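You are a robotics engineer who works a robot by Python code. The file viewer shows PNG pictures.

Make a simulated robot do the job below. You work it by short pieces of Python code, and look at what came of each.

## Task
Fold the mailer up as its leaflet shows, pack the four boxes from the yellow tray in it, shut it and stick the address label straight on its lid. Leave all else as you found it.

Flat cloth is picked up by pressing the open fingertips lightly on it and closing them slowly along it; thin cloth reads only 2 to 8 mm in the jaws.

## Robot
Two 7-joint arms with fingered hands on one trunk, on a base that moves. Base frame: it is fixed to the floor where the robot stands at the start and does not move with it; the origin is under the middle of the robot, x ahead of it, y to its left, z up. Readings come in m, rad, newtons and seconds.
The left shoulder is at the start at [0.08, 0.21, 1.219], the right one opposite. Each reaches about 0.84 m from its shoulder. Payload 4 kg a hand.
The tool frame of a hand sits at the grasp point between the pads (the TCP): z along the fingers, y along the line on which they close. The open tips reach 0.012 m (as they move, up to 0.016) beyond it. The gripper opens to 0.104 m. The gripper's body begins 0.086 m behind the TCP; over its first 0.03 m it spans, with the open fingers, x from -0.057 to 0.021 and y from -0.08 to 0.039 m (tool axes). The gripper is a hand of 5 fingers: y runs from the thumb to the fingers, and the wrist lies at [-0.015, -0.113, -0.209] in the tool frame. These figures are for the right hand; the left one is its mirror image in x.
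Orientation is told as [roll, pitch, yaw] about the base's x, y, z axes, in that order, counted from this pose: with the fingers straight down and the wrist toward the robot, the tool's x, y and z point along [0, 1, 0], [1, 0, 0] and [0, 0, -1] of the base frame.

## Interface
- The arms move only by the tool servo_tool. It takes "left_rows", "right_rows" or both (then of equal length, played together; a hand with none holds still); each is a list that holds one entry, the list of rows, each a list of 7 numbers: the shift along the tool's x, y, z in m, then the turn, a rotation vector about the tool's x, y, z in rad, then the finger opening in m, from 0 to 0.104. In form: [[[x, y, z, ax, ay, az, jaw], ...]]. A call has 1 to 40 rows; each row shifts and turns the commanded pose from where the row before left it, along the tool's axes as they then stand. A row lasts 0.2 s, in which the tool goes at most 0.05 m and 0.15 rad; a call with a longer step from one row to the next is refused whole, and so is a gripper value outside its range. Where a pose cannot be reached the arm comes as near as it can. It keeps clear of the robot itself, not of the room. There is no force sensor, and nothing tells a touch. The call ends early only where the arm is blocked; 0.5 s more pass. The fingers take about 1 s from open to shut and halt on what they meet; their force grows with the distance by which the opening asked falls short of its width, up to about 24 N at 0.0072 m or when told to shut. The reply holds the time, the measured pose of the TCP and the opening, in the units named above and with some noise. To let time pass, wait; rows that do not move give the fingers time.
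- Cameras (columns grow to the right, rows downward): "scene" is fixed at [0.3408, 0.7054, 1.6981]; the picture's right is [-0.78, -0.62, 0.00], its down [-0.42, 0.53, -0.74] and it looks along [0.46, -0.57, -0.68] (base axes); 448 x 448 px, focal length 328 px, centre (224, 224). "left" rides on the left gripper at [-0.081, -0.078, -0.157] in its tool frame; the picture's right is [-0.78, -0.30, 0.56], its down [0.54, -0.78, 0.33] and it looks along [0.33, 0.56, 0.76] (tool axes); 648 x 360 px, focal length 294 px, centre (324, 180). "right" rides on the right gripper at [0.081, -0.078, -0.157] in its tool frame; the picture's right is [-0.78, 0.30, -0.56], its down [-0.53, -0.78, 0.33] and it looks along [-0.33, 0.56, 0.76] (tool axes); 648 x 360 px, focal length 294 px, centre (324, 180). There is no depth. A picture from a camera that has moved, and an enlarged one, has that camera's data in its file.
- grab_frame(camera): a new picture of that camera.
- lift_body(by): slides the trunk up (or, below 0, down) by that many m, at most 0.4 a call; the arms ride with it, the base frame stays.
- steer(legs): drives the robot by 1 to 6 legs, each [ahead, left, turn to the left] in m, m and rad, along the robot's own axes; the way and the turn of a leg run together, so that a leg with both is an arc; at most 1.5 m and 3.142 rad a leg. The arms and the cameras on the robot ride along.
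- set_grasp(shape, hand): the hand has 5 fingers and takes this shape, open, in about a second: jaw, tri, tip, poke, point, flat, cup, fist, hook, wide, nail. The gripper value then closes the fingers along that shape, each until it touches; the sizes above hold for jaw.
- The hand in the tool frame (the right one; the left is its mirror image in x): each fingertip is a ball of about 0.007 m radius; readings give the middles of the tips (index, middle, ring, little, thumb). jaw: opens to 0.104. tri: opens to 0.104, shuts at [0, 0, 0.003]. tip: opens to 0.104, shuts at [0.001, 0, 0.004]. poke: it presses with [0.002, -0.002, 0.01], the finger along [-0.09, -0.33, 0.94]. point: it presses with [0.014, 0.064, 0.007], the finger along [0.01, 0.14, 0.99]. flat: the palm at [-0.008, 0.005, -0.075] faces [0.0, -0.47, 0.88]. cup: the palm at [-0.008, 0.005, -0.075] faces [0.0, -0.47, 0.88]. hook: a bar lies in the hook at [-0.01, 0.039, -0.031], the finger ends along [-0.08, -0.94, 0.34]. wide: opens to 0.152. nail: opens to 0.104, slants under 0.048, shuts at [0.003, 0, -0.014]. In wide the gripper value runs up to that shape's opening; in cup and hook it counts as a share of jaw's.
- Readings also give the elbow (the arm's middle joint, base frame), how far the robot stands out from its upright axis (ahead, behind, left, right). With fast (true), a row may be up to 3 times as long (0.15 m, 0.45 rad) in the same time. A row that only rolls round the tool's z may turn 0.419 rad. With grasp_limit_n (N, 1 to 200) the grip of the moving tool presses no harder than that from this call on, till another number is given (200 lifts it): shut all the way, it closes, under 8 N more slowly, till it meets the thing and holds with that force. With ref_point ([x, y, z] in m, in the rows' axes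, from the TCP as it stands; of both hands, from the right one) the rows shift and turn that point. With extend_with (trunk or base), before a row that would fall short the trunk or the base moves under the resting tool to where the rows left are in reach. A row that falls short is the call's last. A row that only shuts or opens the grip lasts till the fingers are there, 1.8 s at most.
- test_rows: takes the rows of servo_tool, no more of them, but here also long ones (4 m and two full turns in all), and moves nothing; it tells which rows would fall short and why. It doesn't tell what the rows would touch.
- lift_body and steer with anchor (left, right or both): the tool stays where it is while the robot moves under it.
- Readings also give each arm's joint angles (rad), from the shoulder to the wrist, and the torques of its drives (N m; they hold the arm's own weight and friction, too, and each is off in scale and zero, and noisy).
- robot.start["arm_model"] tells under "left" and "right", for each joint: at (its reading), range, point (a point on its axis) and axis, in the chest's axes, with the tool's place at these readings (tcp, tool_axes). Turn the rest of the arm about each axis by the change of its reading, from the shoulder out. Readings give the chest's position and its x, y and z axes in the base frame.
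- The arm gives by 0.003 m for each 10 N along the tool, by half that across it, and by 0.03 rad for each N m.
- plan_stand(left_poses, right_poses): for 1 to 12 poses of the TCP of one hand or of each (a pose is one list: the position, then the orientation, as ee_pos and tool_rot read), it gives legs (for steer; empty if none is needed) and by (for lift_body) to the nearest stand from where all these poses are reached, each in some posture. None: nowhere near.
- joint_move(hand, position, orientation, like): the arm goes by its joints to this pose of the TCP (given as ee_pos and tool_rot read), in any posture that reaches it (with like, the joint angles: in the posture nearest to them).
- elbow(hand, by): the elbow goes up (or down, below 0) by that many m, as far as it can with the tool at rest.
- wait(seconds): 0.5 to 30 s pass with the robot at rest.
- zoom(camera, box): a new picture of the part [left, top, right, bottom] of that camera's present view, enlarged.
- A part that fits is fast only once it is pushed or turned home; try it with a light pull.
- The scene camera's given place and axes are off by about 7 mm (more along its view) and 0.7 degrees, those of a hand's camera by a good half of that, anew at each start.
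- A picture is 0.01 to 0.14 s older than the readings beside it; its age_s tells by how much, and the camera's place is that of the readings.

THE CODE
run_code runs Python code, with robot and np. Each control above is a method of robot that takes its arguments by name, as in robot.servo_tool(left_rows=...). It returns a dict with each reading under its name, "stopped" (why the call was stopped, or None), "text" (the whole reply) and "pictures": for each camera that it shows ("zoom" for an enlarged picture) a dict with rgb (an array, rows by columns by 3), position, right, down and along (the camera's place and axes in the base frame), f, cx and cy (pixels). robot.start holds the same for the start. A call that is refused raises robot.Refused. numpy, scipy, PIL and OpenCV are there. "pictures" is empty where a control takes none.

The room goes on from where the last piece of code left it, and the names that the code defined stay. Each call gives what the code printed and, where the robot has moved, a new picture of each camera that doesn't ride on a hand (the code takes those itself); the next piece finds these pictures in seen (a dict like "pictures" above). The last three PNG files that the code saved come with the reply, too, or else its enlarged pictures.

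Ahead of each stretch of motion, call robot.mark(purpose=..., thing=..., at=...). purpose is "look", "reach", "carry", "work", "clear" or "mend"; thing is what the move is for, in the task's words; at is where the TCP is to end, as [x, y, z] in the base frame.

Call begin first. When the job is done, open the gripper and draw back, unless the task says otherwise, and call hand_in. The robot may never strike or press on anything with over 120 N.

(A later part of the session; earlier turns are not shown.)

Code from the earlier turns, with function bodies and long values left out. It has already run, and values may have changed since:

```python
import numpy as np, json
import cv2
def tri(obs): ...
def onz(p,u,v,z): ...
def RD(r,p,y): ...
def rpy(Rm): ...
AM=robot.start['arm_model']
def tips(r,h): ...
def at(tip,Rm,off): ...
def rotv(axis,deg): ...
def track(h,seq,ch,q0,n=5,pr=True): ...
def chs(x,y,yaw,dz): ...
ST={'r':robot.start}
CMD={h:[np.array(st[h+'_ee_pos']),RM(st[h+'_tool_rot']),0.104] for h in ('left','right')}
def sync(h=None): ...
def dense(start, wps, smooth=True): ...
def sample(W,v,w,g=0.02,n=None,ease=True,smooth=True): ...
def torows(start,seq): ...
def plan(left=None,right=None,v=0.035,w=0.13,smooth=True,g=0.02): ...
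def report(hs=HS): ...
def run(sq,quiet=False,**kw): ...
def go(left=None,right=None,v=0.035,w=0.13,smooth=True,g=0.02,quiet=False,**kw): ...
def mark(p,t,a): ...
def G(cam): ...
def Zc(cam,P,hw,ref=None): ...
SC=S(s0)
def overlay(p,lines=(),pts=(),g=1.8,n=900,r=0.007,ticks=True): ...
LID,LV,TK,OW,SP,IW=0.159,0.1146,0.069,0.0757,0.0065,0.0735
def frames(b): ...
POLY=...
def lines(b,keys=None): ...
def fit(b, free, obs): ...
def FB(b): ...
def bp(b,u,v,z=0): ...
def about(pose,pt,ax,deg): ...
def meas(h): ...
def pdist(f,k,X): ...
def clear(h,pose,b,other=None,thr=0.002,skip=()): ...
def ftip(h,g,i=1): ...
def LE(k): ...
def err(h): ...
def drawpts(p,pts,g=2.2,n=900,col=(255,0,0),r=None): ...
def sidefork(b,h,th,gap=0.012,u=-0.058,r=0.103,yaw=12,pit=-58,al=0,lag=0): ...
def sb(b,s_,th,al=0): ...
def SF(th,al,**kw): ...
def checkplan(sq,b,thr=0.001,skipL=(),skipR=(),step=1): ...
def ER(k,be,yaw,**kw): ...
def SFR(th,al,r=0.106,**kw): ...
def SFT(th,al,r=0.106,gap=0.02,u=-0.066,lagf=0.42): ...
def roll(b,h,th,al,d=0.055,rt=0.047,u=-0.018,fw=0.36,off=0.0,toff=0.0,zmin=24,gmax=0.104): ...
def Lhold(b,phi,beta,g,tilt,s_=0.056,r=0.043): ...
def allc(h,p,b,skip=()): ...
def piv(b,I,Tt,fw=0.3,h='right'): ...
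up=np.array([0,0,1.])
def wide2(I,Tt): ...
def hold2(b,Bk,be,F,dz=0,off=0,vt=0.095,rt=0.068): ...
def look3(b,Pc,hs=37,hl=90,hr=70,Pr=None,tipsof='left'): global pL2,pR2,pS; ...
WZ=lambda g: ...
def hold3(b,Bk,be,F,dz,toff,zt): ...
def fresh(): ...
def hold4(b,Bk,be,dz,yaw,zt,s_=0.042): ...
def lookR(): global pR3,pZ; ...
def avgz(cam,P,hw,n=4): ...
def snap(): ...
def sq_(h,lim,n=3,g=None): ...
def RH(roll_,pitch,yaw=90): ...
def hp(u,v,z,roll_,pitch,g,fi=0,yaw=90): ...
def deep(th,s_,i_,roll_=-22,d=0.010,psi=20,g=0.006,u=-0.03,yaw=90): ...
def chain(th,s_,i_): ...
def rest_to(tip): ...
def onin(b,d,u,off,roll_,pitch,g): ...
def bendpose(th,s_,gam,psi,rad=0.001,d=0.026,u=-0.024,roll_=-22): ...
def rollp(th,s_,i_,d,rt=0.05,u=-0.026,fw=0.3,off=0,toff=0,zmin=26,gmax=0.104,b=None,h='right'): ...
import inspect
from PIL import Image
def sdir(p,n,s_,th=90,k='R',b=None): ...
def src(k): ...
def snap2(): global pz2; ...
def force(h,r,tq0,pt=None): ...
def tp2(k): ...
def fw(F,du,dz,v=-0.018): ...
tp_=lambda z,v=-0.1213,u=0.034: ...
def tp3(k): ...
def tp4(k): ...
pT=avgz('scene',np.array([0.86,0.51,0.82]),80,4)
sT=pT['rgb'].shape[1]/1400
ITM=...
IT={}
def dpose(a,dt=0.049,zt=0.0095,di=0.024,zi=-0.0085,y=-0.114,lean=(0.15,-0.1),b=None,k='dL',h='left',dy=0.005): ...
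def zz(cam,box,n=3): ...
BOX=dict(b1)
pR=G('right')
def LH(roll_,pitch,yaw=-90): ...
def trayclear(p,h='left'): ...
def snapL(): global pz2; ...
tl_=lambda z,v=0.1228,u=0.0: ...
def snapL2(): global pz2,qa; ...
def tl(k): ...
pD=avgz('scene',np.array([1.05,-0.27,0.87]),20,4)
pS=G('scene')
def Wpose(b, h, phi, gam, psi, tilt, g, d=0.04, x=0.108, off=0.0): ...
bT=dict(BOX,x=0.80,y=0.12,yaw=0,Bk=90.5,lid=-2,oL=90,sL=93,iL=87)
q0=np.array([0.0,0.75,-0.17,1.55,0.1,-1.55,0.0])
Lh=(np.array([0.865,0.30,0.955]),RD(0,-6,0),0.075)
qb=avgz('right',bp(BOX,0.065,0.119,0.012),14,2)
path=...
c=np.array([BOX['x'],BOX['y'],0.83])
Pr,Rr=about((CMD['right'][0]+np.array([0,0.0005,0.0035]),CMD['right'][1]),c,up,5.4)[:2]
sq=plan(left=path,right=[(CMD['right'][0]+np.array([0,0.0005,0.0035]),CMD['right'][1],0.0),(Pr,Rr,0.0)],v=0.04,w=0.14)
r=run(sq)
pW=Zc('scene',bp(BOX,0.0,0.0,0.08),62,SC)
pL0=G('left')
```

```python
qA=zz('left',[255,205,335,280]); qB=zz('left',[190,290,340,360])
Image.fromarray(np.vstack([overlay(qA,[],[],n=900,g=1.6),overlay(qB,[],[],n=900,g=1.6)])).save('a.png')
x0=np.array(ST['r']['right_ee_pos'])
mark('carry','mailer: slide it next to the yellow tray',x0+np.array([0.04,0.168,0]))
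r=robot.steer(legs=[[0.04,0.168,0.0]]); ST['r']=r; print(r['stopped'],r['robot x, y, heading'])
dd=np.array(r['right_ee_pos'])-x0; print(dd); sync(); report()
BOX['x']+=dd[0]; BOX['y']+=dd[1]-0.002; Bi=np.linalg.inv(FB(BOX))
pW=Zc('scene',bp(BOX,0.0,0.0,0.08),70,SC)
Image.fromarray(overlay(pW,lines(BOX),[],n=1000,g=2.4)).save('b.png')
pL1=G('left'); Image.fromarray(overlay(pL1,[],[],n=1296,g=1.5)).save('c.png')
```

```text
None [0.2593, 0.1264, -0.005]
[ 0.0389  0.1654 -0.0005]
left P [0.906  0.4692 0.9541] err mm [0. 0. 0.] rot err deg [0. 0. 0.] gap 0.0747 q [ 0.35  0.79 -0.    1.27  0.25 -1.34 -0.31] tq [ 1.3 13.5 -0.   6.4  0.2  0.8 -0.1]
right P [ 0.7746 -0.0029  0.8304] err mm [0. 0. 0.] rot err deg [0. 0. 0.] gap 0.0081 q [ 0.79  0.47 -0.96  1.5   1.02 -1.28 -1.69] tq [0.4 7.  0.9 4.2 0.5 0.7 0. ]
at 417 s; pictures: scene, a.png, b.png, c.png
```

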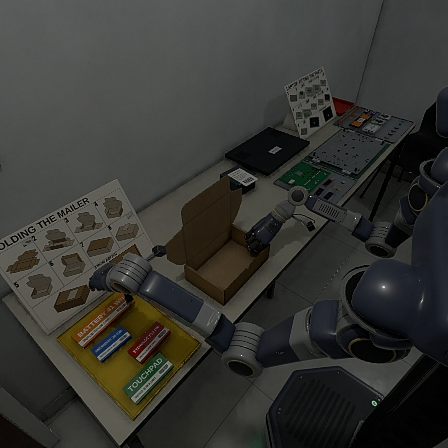

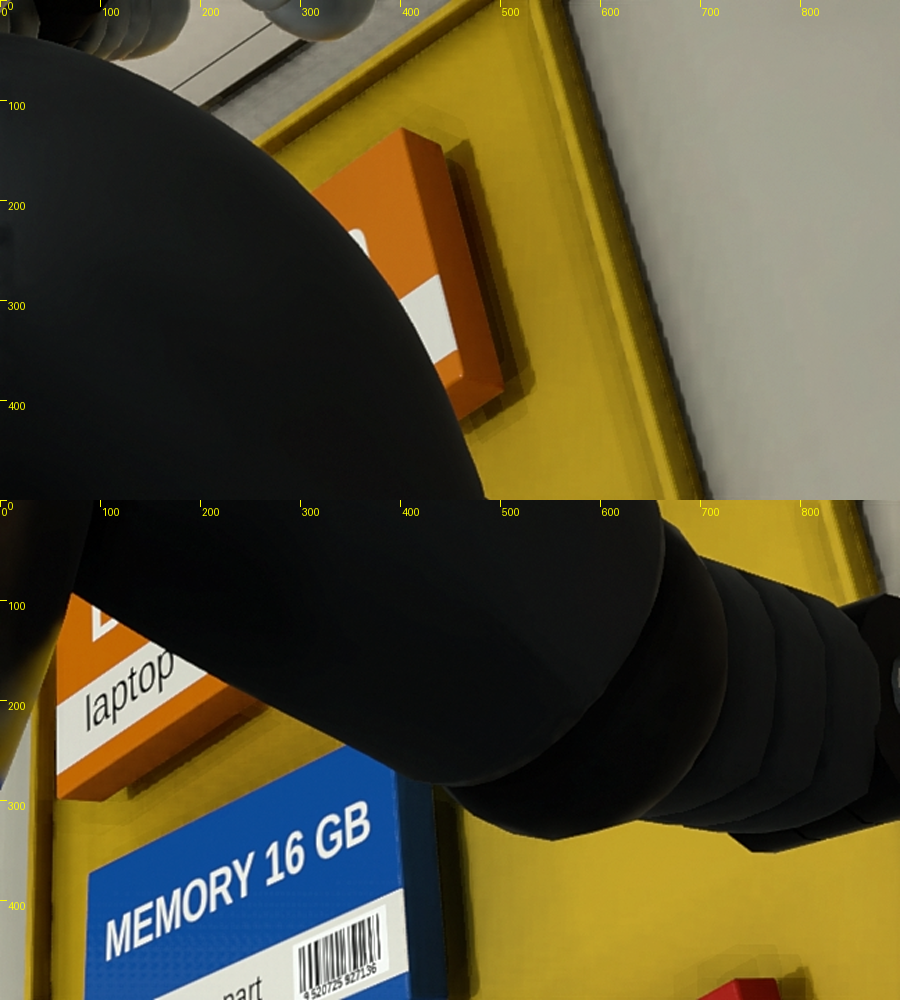

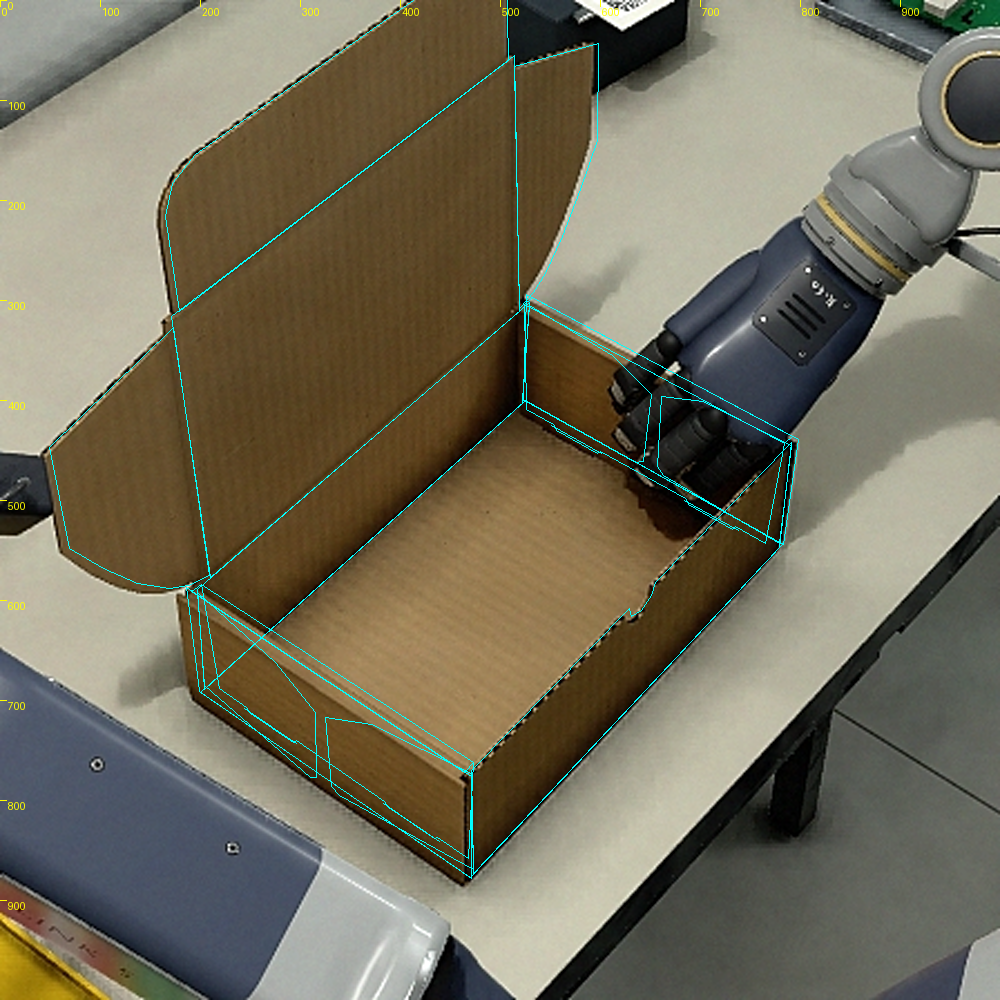

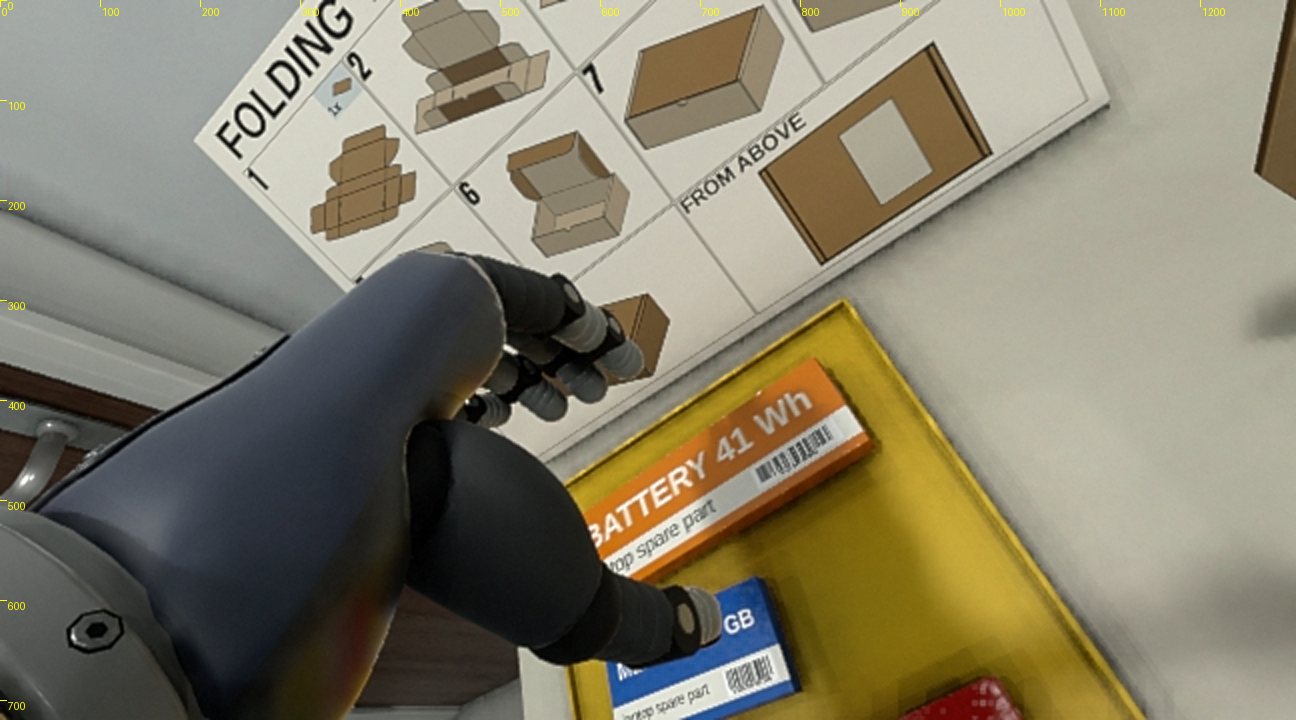

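```python
qF=zz('left',[335,10,525,140]); qC=zz('left',[355,165,465,245]); qD=zz('left',[300,270,530,360])
Image.fromarray(overlay(qF,[],[],n=1300,g=1.3)).save('a.png')
Image.fromarray(np.vstack([overlay(qC,[],[],n=1000,g=1.6),overlay(qD,[],[],n=1000,g=1.6)])).save('b.png')
pD=avgz('scene',np.array([1.04,-0.27,0.86]),22,5)
Image.fromarray(overlay(pD,[],[],n=1000,g=1.0)).save('c.png')
```

```text
at 417 s; pictures: a.png, b.png, c.png
```

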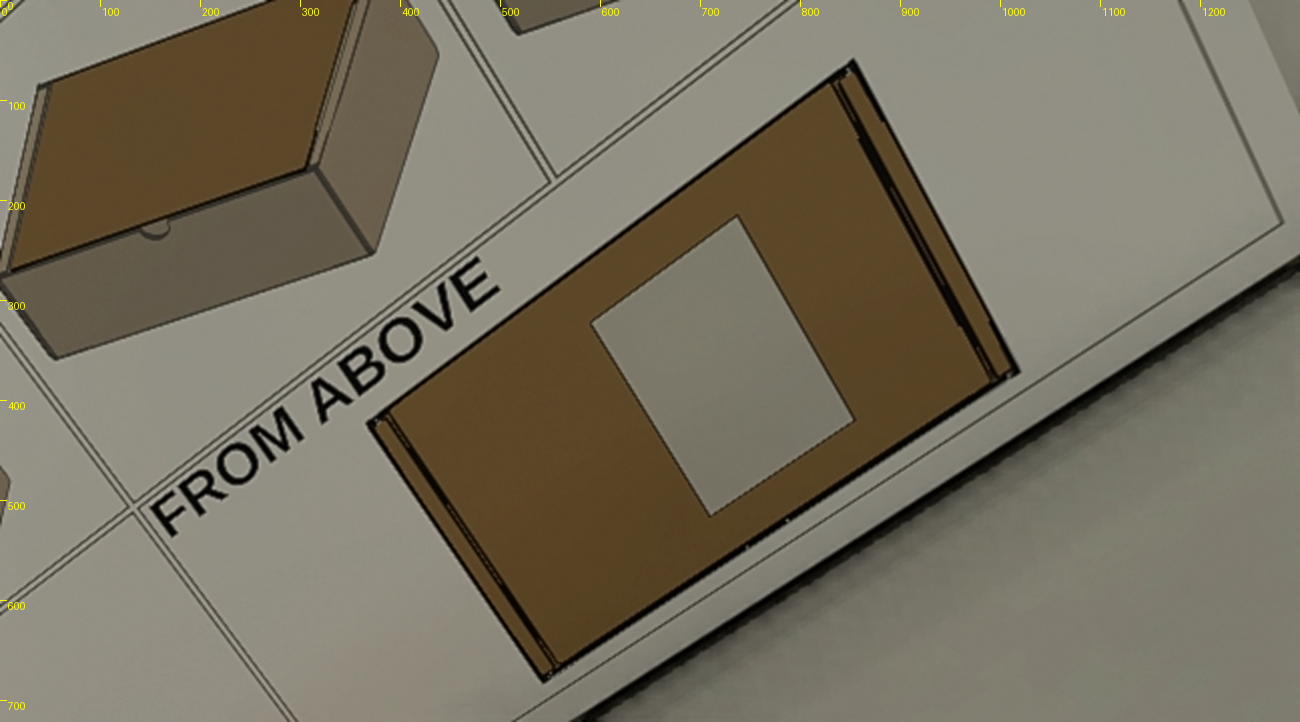

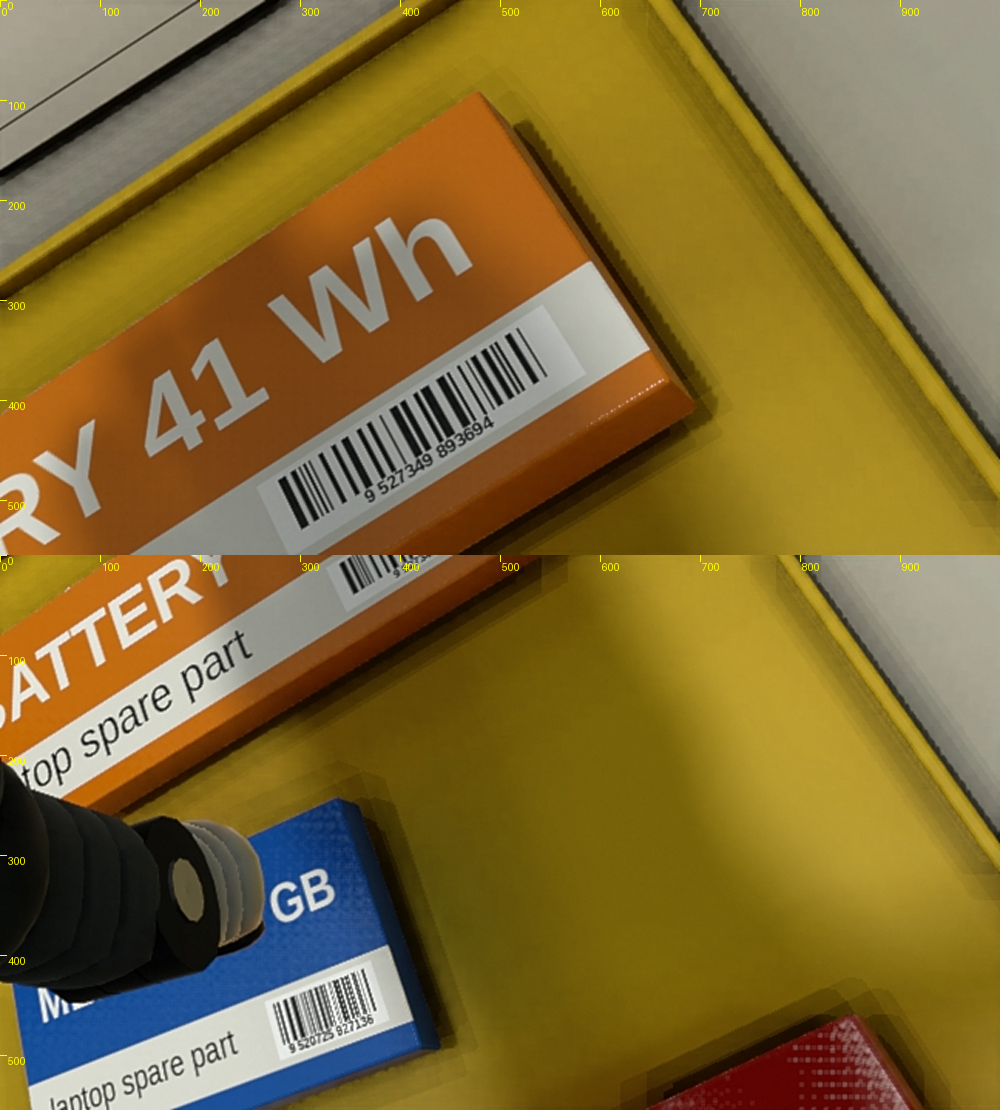

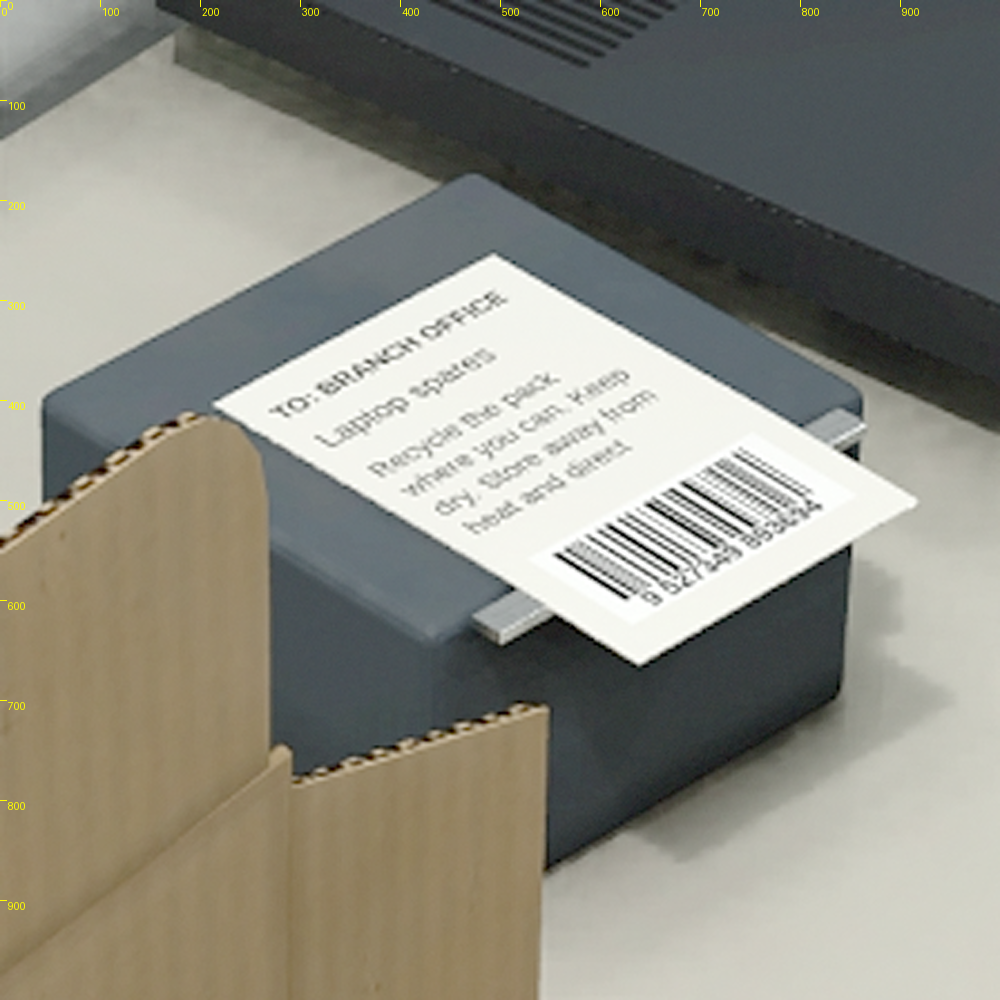

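```python
Hm=cv2.getPerspectiveTransform(np.float32([(369,424),(853,62),(1018,372),(544,680)]),np.float32([(0.083,0.127),(0.083,-0.127),(-0.083,-0.127),(-0.083,0.127)]))
Lb=cv2.perspectiveTransform(np.float32([[(591,323),(738,214),(855,420),(710,517)]]),Hm)[0]; print(Lb.round(4),Lb.mean(0).round(4))
def S(p,n): return p['rgb'].shape[1]/n
def T3(*o): 
    X,e=tri([(p,u*S(p,n),v*S(p,n)) for p,n,u,v in o]); print(X.round(4),e); return X
print('battery top back-right, front-right, bottom front-right')
T3((qC,1000,479,92),(qA,900,403,127),(pT,1400,662,303)); T3((qC,1000,479,92),(qA,900,403,127))
T3((qC,1000,668,379),(qA,900,463,375),(pT,1400,771,387)); T3((qC,1000,668,379),(qA,900,463,375))
T3((qC,1000,695,407),(qA,900,503,391),(pT,1400,773,412)); T3((qC,1000,695,407),(qA,900,503,391))
print('battery front-left top/bottom'); T3((qB,900,57,797-500),(pT,1400,318,790)); T3((qB,900,102,800-500),(pT,1400,332,812))
print('memory back-right top, front-right top, bottom, back-left'); T3((qD,1000,336,798-555),(pT,1400,645,597)); T3((qD,1000,420,1046-555),(pT,1400,741,695)); T3((qD,1000,439,1047-555),(pT,1400,743,707)); T3((qB,900,89,873-500),(pT,1400,381,815))
print('storage back-right top'); T3((qD,1000,851,1015-555),(qB,900,737,978-500),(pT,1400,958,561))
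# heights from one view: vertical edge
def hgt(p,n,t,b,z0):
    B=onz(p,b[0]*S(p,n),b[1]*S(p,n),z0); zs=np.arange(z0,z0+0.04,0.0002); d=[np.linalg.norm(onz(p,t[0]*S(p,n),t[1]*S(p,n),z)[:2]-B[:2]) for z in zs]; return round(zs[np.argmin(d)]-z0,4),round(min(d),4)
print(hgt(qA,900,(463,375),(503,391),0.803),hgt(qA,900,(403,127),(441,146),0.803),hgt(qC,1000,(668,379),(695,407),0.803),hgt(qD,1000,(420,491),(439,492),0.803),hgt(qB,900,(737,478),(775,479),0.803))
```

```text
[[ 0.0577  0.0175]
 [ 0.0583 -0.0589]
 [-0.0578 -0.0585]
 [-0.0582  0.018 ]] [ 0.     -0.0205]
battery top back-right, front-right, bottom front-right
[0.9924 0.4192 0.8253] [0.0004, 0.0003, 0.0002]
[0.9918 0.4188 0.826 ] [0.0003, 0.0003]
[0.9353 0.4173 0.8243] [0.0006, 0.0008, 0.0011]
[0.9349 0.4167 0.8261] [0.0001, 0.0001]
[0.9361 0.4186 0.8101] [0.0014, 0.0011, 0.0013]
[0.9345 0.4168 0.8145] [0.0, 0.0]
battery front-left top/bottom
[0.927  0.6061 0.8266] [0.0003, 0.0003]
[0.9266 0.6061 0.8137] [0.0009, 0.0009]
memory back-right top, front-right top, bottom, back-left
[0.9028 0.498  0.8237] [0.0002, 0.0002]
[0.8515 0.5006 0.8217] [0.0007, 0.0007]
[0.8519 0.5007 0.8132] [0.0, 0.0]
[0.9071 0.5981 0.8232] [0.0007, 0.0007]
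storage back-right top
[0.8308 0.4232 0.8238] [0.0003, 0.0001, 0.0002]
(np.float64(0.0124), np.float64(0.0005)) (np.float64(0.0126), np.float64(0.0003)) (np.float64(0.0128), np.float64(0.0001)) (np.float64(0.01), np.float64(0.0)) (np.float64(0.0112), np.float64(0.0003))
at 417 s; pictures: none, as the robot has not moved
```

```python
T3((pL0,1296,614,397),(pL1,1296,845,299),(pT,1400,678,230)); T3((pL0,1296,614,397),(pL1,1296,845,299))
T3((pL0,1296,799,250),(pL1,1296,1109,103))
TOP={'BATTERY':0.826,'MEMORY':0.823,'STORAGE':0.8245,'TOUCHPAD':0.8225}
for k,(tp,b1_,b2_) in ITM.items():
    z=TOP[k]; C=np.array([onz(pT,u*sT,v*sT,z) for u,v in tp]); c=C.mean(0)
    L=(C[0]-C[1]+C[3]-C[2])/2; W=(C[0]-C[3]+C[1]-C[2])/2
    IT[k]=dict(c=c,L=np.linalg.norm(L),W=np.linalg.norm(W),yaw=np.degrees(np.arctan2(L[1],L[0]))-90,top=z,C=C)
    print(k,c.round(4),round(IT[k]['L'],4),round(IT[k]['W'],4),round(IT[k]['yaw'],1),C[:,:2].round(4).tolist())
for u,v in ((78,711),(678,230),(1352,756),(757,1422)): print(onz(pT,u*sT,v*sT,0.819).round(4))
```

```text
[1.0254 0.389  0.8092] [0.0002, 0.0007, 0.0009]
[1.0245 0.3887 0.8097] [0.0002, 0.0002]
[1.0407 0.227  0.8048] [0.0011, 0.0011]
BATTERY [0.9586 0.5135 0.826 ] 0.1892 0.0573 2.3 [[0.9826, 0.61], [0.9919, 0.4196], [0.9328, 0.4183], [0.9271, 0.606]]
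MEMORY [0.8787 0.5492 0.823 ] 0.1 0.0522 -2.4 [[0.9064, 0.5981], [0.903, 0.4978], [0.8501, 0.5006], [0.8551, 0.6003]]
STORAGE [0.7995 0.4784 0.8245] 0.1142 0.0555 3.3 [[0.8239, 0.5374], [0.8305, 0.4235], [0.7751, 0.4192], [0.7686, 0.5333]]
TOUCHPAD [0.7268 0.5465 0.8225] 0.124 0.0571 -1.8 [[0.7574, 0.6073], [0.7532, 0.484], [0.6964, 0.4852], [0.7002, 0.6097]]
[1.0164 0.6385 0.819 ]
[1.019  0.3924 0.819 ]
[0.6826 0.3905 0.819 ]
[0.681  0.6354 0.819 ]
at 417 s; pictures: none, as the robot has not moved
```

```python
print(ST['r']['left_fingertips'])
def gp(k,dz=0.0,dy=-0.006,g=None,dx=0.0):
    it=IT[k]; Rm=RD(0,0,it['yaw']); c=it['c'].copy(); th=it['top']-0.8135
    return np.array([c[0],c[1],0.8135+th/2+0.0015+0.003+dz])+Rm[:,0]*dy+Rm[:,1]*dx,Rm,(it['W']+0.013 if g is None else g)
Pr,Rr,_=CMD['right']
WR0,_b=Wpose(BOX,'right',0,-2,0,10,0.03,d=0.038,x=0.175,off=0.0135)
rp=[(Pr+np.array([0,0,0.003]),Rr,0.018),(Pr-0.03*Rr[:,2],Rr,0.03),(Pr-0.10*Rr[:,2]+np.array([0.01,0,0.005]),Rr,0.03),(np.array([0.78,-0.07,0.99]),RD(0,-8,40),0.03),(WR0[0]+np.array([-0.02,-0.02,0.0]),WR0[1],0.03)]
lp=[gp('BATTERY',0.075),gp('BATTERY',0.035)]
sq=plan(left=lp,right=rp,v=0.035,w=0.14,g=0.012)
checkplan({'right':sq['right']},BOX,thr=0.004)
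print(robot.test_rows(left_rows=[torows(CMD['left'],sq['left'])],right_rows=[torows(CMD['right'],sq['right'])])['text'])
```

```text
[[-0.0062, 0.0439, 0.004], [0.0108, 0.0445, 0.0044], [0.0284, 0.0441, 0.0006], [0.0428, 0.0462, -0.0139], [0.0008, -0.0458, 0.003]]
20 rows 0 r eFR:ttip -4, oR:ttip -5, iR:itip 2 | 1 r eFR:ttip 2, oR:ttip 1
every row is in reach
left fingertips at the last pose, as now bent (base frame): [[1.003, 0.502, 0.856], [1.002, 0.519, 0.856], [1.002, 0.536, 0.859], [1.003, 0.551, 0.874], [0.913, 0.505, 0.857]]
right fingertips at the last pose, as now bent (base frame): [[0.875, -0.057, 1.051], [0.875, -0.073, 1.049], [0.874, -0.09, 1.048], [0.873, -0.107, 1.059], [0.856, -0.063, 1.052]]
at 417 s; pictures: scene
```

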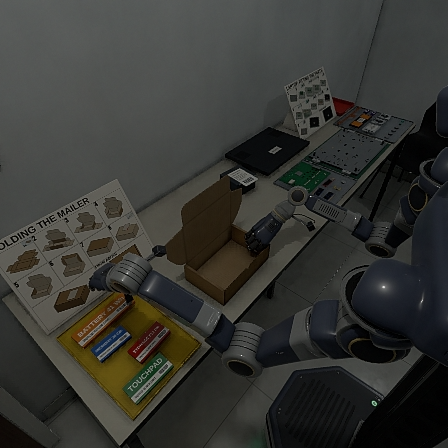

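```python
sr=plan(right=rp[1:],v=0.035,w=0.14,g=0.012)['right']
sr=[(Pr,Rr,0.016),(Pr,Rr,0.024)]+[(p,r_,0.03) for p,r_,g_ in sr]
sl=sample(dense(CMD['left'],lp),0.035,0.14,0.012,n=len(sr),smooth=True)
mark('reach','BATTERY box in the yellow tray',gp('BATTERY')[0])
r=run({'left':sl,'right':sr},grasp_limit_n=200)
def itl(k,z=None):
    C=IT[k]['C'].copy(); return [np.vstack([C,C[:1]])]
pL=G('left'); pW=Zc('scene',bp(BOX,0.0,0.0,0.08),70,SC)
Image.fromarray(overlay(pL,itl('BATTERY')+itl('MEMORY'),tips(r,'left'),n=1296,g=1.6)).save('a.png')
Image.fromarray(overlay(pW,lines(BOX),[],n=1000,g=2.4)).save('b.png')
pD2=G('right'); Image.fromarray(overlay(pD2,[],[],n=1296,g=1.6)).save('c.png')
```

```text
left P [0.9584 0.5061 0.8598] err mm [-0.4 -1.4  0.5] rot err deg [ 0.1  0.  -0.2] gap 0.0706 q [ 0.36  0.97 -0.    0.66  0.22 -1.02 -0.37] tq [ 1.1 15.4 -0.4  6.9  0.1  0.7 -0.1]
right P [ 0.8666 -0.0627  1.0535] err mm [2.1 0.6 0.1] rot err deg [ 0.1 -0.1  0.2] gap 0.0299 q [ 0.46  1.05 -0.6   1.47  0.62 -1.66  0.41] tq [ 0.2 14.4  1.8  2.8 -0.1  1.3 -0. ]
at 421 s; pictures: scene, a.png, b.png, c.png
```

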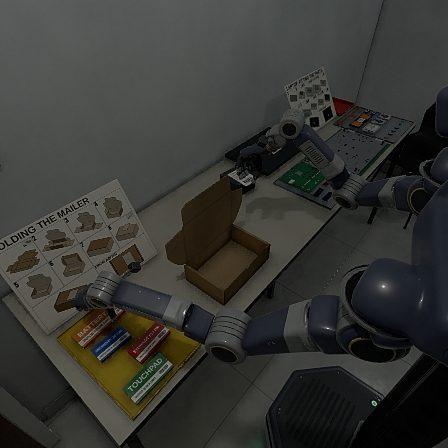

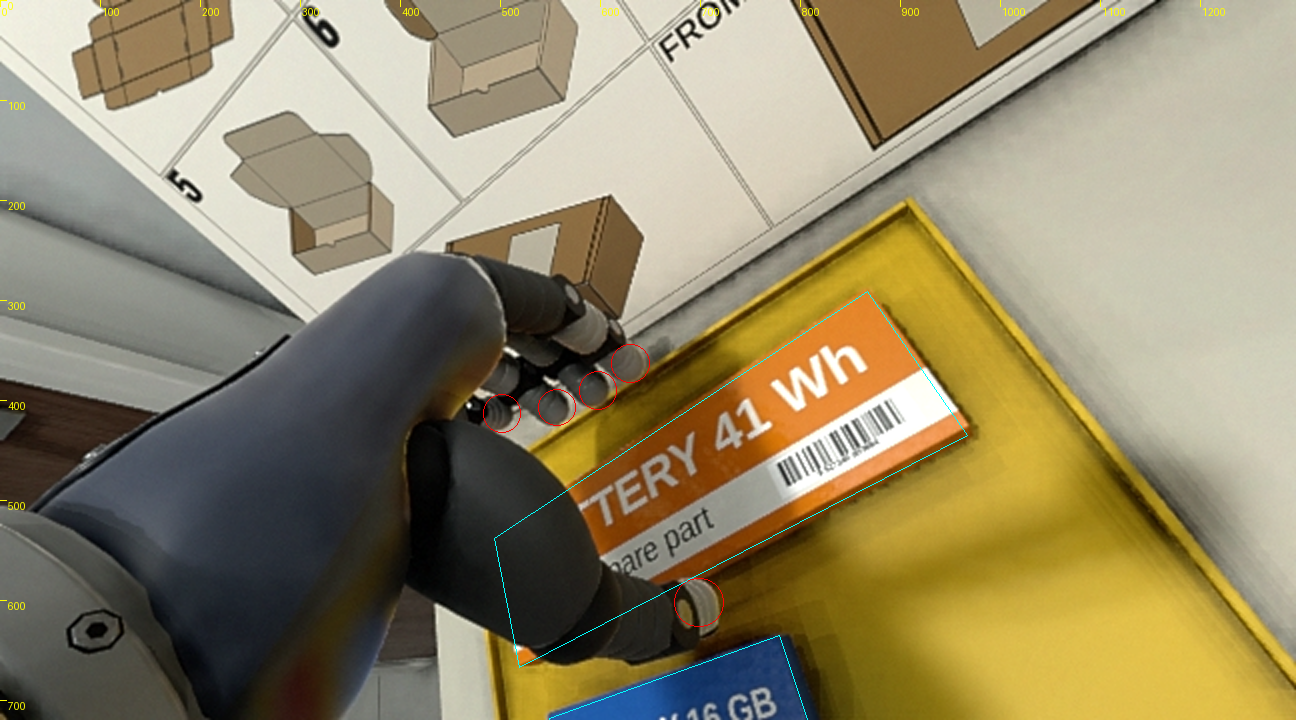

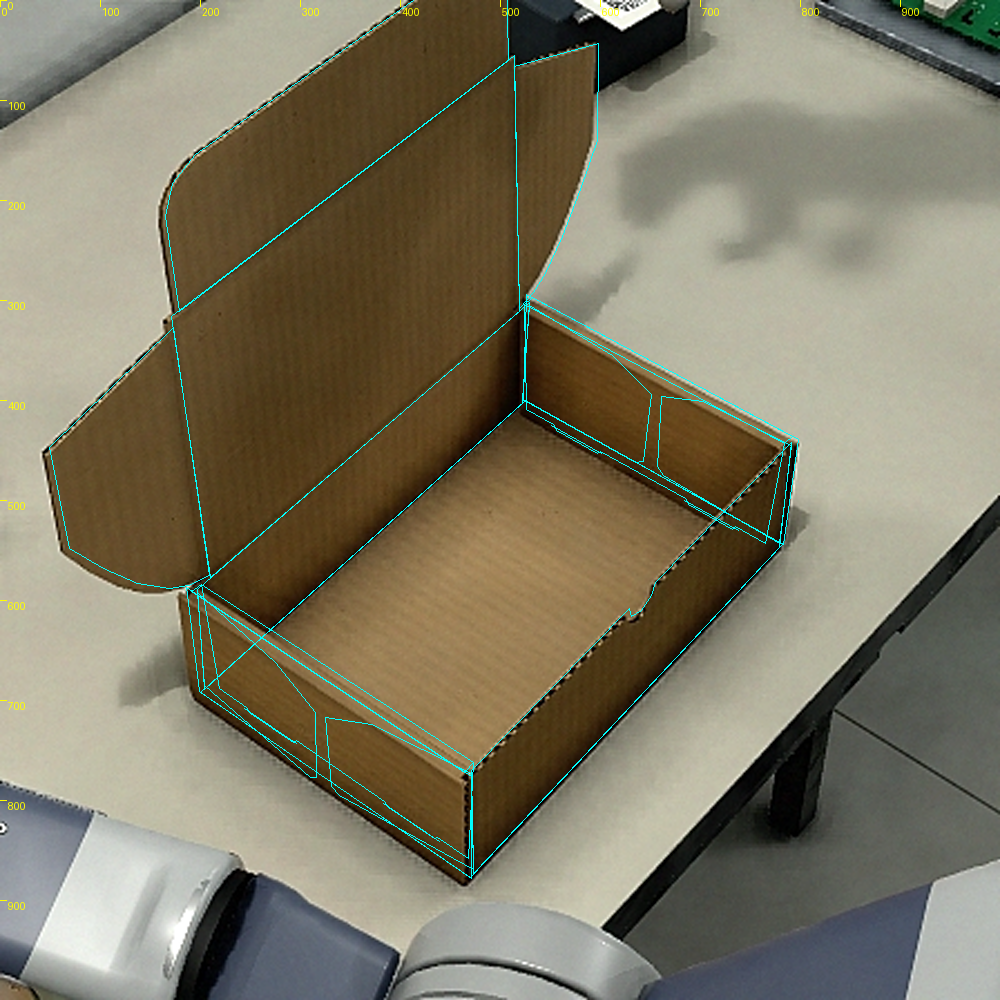

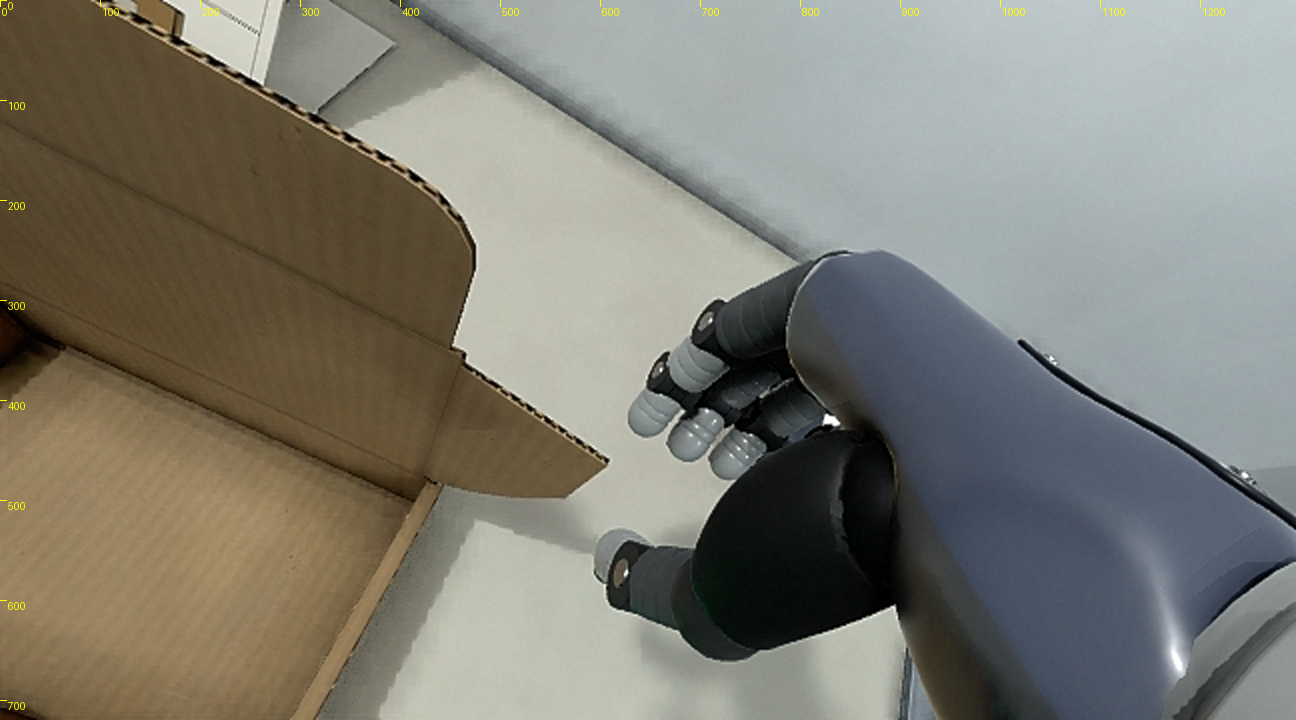

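```python
IT['BATTERY']['c'][0]=0.9597; IT['BATTERY']['yaw']=2.4
def close(h,lim,g=0.0,n=1):
    r=robot.servo_tool(**{h+'_rows':[[[0,0,0,0,0,0,g]]*n]},grasp_limit_n=lim); ST['r']=r; CMD[h][2]=g
    print('gap',r[h+'_finger_gap'],r[h+'_fingertips'],err(h).round(4)); return r
g0=gp('BATTERY',-0.0005)
go(left=[g0],v=0.015,quiet=True)
r=close('left',10,0.045)
pL=G('left'); Image.fromarray(overlay(pL,itl('BATTERY'),tips(r,'left'),n=1296,g=1.6)).save('a.png')
```

```text
gap 0.0523 [[-0.006, 0.0346, 0.0042], [0.011, 0.0343, 0.0039], [0.028, 0.0346, -0.0003], [0.0438, 0.0308, -0.012], [-0.0012, -0.0342, 0.0032]] [ 0.0005 -0.0007  0.0012]
at 425 s; pictures: scene, a.png
```

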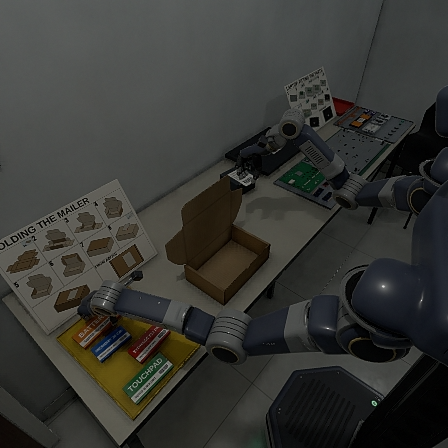

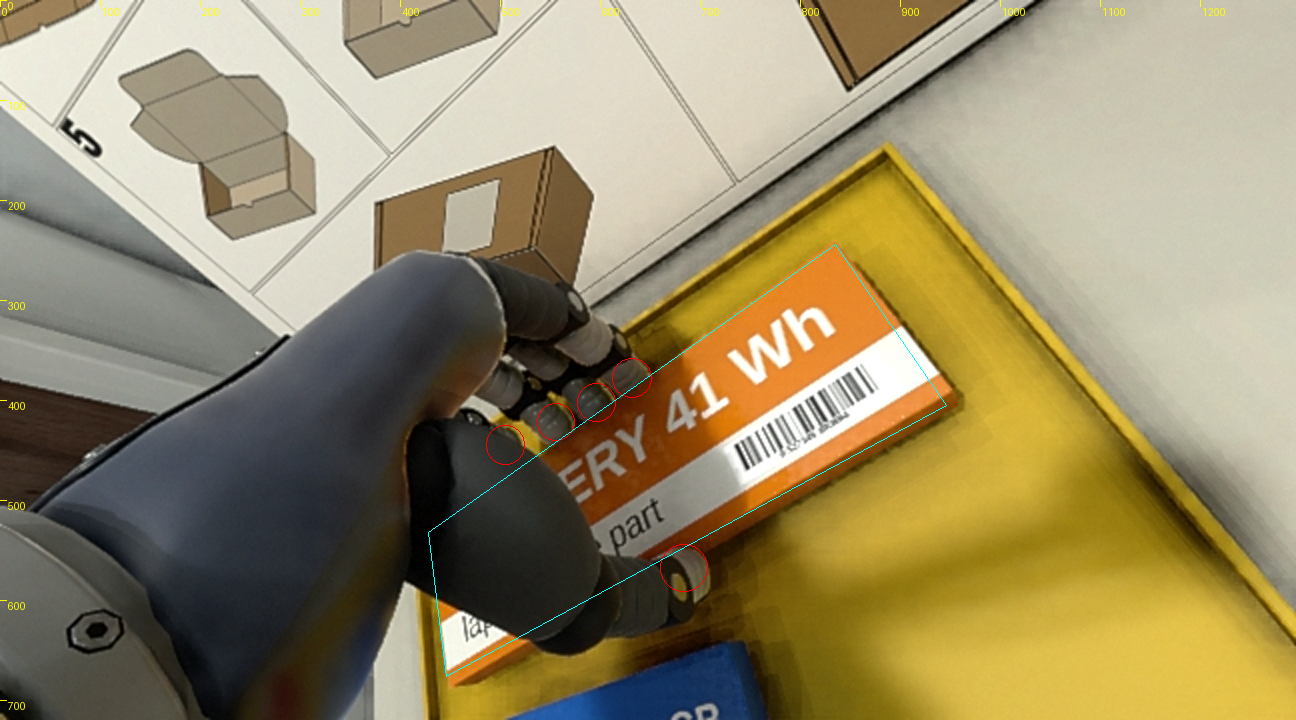

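```python
obs=[(pW,1000,463,777,'oL',OW,0.0827),(pW,1000,465,882,'oL',0,0.0827),(pW,1000,193,699,'oL',0,-0.0827),(pW,1000,180,593,'oL',OW,-0.0827),(pW,1000,795,440,'oR',OW,-0.0827),(pW,1000,783,544,'oR',0,-0.0827),(pW,1000,526,296,'oR',OW,0.0827),
 (pW,1000,165,320,'lid',LID,LV),(pW,1000,513,56,'lid',LID,-LV),(pW,1000,44,452,'dL',0.066,-0.129),(pW,1000,596,44,'dR',0.066,0.129),(pD2,1296,608,461,'dR',0.066,0.129),(pD2,1296,464,351,'lid',LID,-LV),(pD2,1296,442,483,'oR',OW,0.0827)]
BOX=fit(dict(BOX,Bk=90.8),['x','y','yaw','lid','dL','dR'],obs); Bi=np.linalg.inv(FB(BOX)); B3=FB(BOX)[:3,:3]; BOX.update(oL=89.5,oR=89.5)
Rp=RD(0,0,BOX['yaw']); P0=CMD['left'][0]; R0=CMD['left'][1]; gc=0.045
pl=lambda z,u=-0.003,v=-0.0065,g=gc:(bp(BOX,u,v,z),Rp,g)
path=[(P0+np.array([0,0,0.03]),R0,gc),(np.array([0.88,0.465,0.905]),R0,gc),(np.array([0.795,0.33,0.928]),Rp,gc),pl(0.122,-0.008,0.06),pl(0.10)]
sq=plan(left=path,v=0.04,w=0.1); mr=(meas('right')[0],meas('right')[1],0.03)
checkplan(sq,BOX,thr=0.008)
def held(p,k,dy=0.006):
    it=IT[k]; return np.array([p[0]+p[1]@np.array([dy+a*it['L']/2,b_*it['W']/2,z]) for a in np.linspace(-1,1,7) for b_ in (-1,1) for z in (-0.002,0.011)])
def heldclear(sq,k):
    f=frames(BOX); return min((round(float(pdist(f,q,held(p,k)).min())*1000),q,i) for i,p in enumerate(sq['left']) for q in POLY)
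print(heldclear(sq,'BATTERY'))
```

```text
{'x': 0.7998, 'y': 0.1195, 'yaw': -0.0507, 'lid': -1.887, 'dL': -8.2731, 'dR': -0.1578} res mm [2.4 1.1 1.3 0.3 1.8 3.2 2.1 0.8 2.  0.5 1.6 2.6 3.3 3.4]
15 rows 
(22, 'iL', 13)
at 425 s; pictures: none, as the robot has not moved
```

```python
mark('carry','BATTERY box into the mailer',pl(0.0125)[0])
r=run(sq); print(r['left_fingertips'])
def heldl(k,dy=0.006,top=-0.002):
    it=IT[k]; P,Rm=meas('left')[:2]
    return [[P+Rm@np.array([dy+a*it['L']/2,b_*it['W']/2,top]) for a,b_ in ((1,1),(1,-1),(-1,-1),(-1,1),(1,1))]]
def look(k,dy=0.006,top=-0.002):
    global pL,pR,pW
    pL=G('left'); pR=G('right'); pW=Zc('scene',bp(BOX,0.0,0.0,0.06),55,SC); hl=heldl(k,dy,top) if k else []
    Image.fromarray(np.hstack([overlay(pW,hl,[],n=900,g=2.4),np.vstack([overlay(q,hl,[],n=810,g=1.7) for q in (pL,pR)])])).save('a.png')
look('BATTERY')
```

```text
left P [0.7942 0.1123 0.9003] err mm [-2.6 -0.7 -0.7] rot err deg [0.  0.  2.2] gap 0.0521 q [-0.32  0.57 -0.31  1.51 -0.2  -1.52  0.58] tq [ 1.3 11.2  0.3  6.6 -0.6  0.9 -0.1]
[[-0.006, 0.0346, 0.0042], [0.011, 0.0343, 0.0039], [0.028, 0.0346, -0.0003], [0.0438, 0.0308, -0.012], [0.0001, -0.0343, 0.003]]
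at 429 s; pictures: scene, a.png
```

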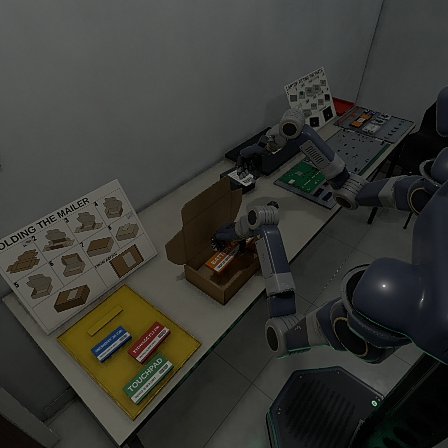

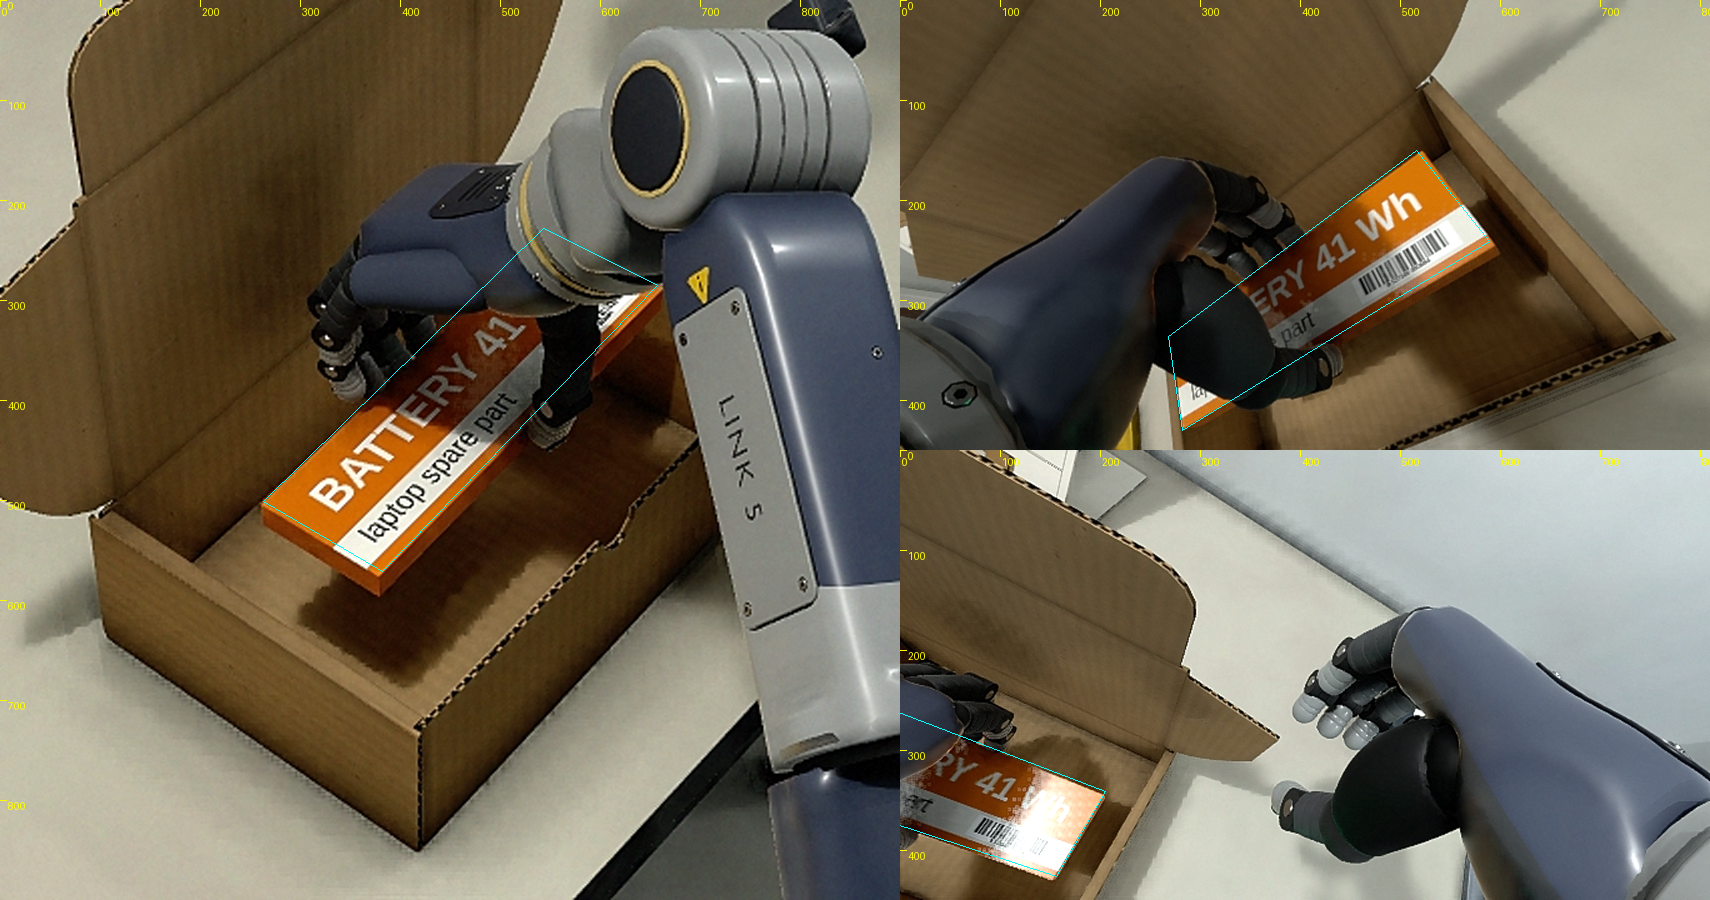

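```python
print(ST['r']['text'][:900])
p=robot.grab_frame(camera='left'); print(p['text'][:900]); print(np.degrees(rpy(CMD['left'][1])))
```

```text
clock: 428.7
left_ee_pos: [0.7942, 0.1123, 0.9003]
left_tool_rot: [0.0, 0.0, -0.004]
left_finger_gap: 0.0521
left_shape: wide
left_fingertips: [[-0.006, 0.0346, 0.0042], [0.011, 0.0343, 0.0039], [0.028, 0.0346, -0.0003], [0.0438, 0.0308, -0.012], [0.0001, -0.0343, 0.003]]
left_joint angles: [-0.321, 0.569, -0.311, 1.511, -0.197, -1.518, 0.585]
left_joint torques: [1.32, 11.15, 0.32, 6.65, -0.65, 0.89, -0.09]
left_elbow: [0.4811, 0.2923, 0.9572]
right_ee_pos: [0.8649, -0.0648, 1.0537]
right_tool_rot: [0.176, 0.032, 0.005]
right_finger_gap: 0.0299
right_shape: jaw
right_fingertips: [[0.0062, 0.0217, 0.0038], [-0.0112, 0.0216, 0.0028], [-0.0271, 0.0232, 0.0003], [-0.0417, 0.0245, -0.0125], [-0.0004, -0.0232, 0.0032]]
right_joint angles: [0.456, 1.047, -0.602, 1.466, 0.623, -1.655, 0.407]
right_joint torques: [0.35, 13.96, 1.81, 2.98, -0.04, 1.22, -0.01]
right_elbow: [0.5609, -0.2066, 1.0524
taken
[ 0.      0.     -2.4507]
at 429 s; pictures: none, as the robot has not moved
```

```python
print(BOX['yaw'],np.degrees(rpy(Rp)),np.degrees(rpy(R0)),[round(float(np.degrees(rpy(p[1]))[2]),2) for p in sq['left']])
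print(np.round(np.array(torows((P0,R0),sq['left']))[:,3:6],4).T)
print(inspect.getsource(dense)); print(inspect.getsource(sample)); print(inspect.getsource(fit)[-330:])
```

```text
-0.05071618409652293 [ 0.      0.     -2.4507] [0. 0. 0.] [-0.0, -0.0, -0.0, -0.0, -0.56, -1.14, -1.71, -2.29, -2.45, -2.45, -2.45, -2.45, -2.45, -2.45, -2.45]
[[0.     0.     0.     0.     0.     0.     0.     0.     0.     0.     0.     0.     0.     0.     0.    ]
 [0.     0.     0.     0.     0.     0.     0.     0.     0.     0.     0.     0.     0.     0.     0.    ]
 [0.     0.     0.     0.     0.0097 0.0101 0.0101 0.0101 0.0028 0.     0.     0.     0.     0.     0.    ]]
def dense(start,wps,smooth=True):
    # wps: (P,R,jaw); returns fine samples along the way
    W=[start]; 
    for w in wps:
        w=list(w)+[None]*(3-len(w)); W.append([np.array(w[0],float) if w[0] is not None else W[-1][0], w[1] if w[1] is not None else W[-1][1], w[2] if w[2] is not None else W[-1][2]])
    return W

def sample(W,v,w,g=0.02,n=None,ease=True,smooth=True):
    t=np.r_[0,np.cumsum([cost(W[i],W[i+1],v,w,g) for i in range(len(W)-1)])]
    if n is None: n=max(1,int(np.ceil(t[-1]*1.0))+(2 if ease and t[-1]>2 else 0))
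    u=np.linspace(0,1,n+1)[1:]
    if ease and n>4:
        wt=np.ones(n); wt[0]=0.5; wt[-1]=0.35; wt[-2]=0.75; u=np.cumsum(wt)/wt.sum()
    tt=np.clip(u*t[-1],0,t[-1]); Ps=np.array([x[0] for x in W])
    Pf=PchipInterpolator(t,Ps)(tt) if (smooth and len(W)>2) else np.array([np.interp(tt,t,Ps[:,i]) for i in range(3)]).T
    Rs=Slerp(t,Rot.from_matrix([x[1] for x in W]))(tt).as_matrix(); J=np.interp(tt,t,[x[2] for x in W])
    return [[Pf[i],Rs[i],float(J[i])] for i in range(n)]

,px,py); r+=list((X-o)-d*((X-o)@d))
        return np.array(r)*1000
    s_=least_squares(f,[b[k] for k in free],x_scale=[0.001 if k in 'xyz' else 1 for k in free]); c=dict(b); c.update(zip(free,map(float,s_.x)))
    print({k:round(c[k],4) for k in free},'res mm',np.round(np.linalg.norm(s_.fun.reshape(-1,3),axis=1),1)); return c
at 429 s; pictures: none, as the robot has not moved
```

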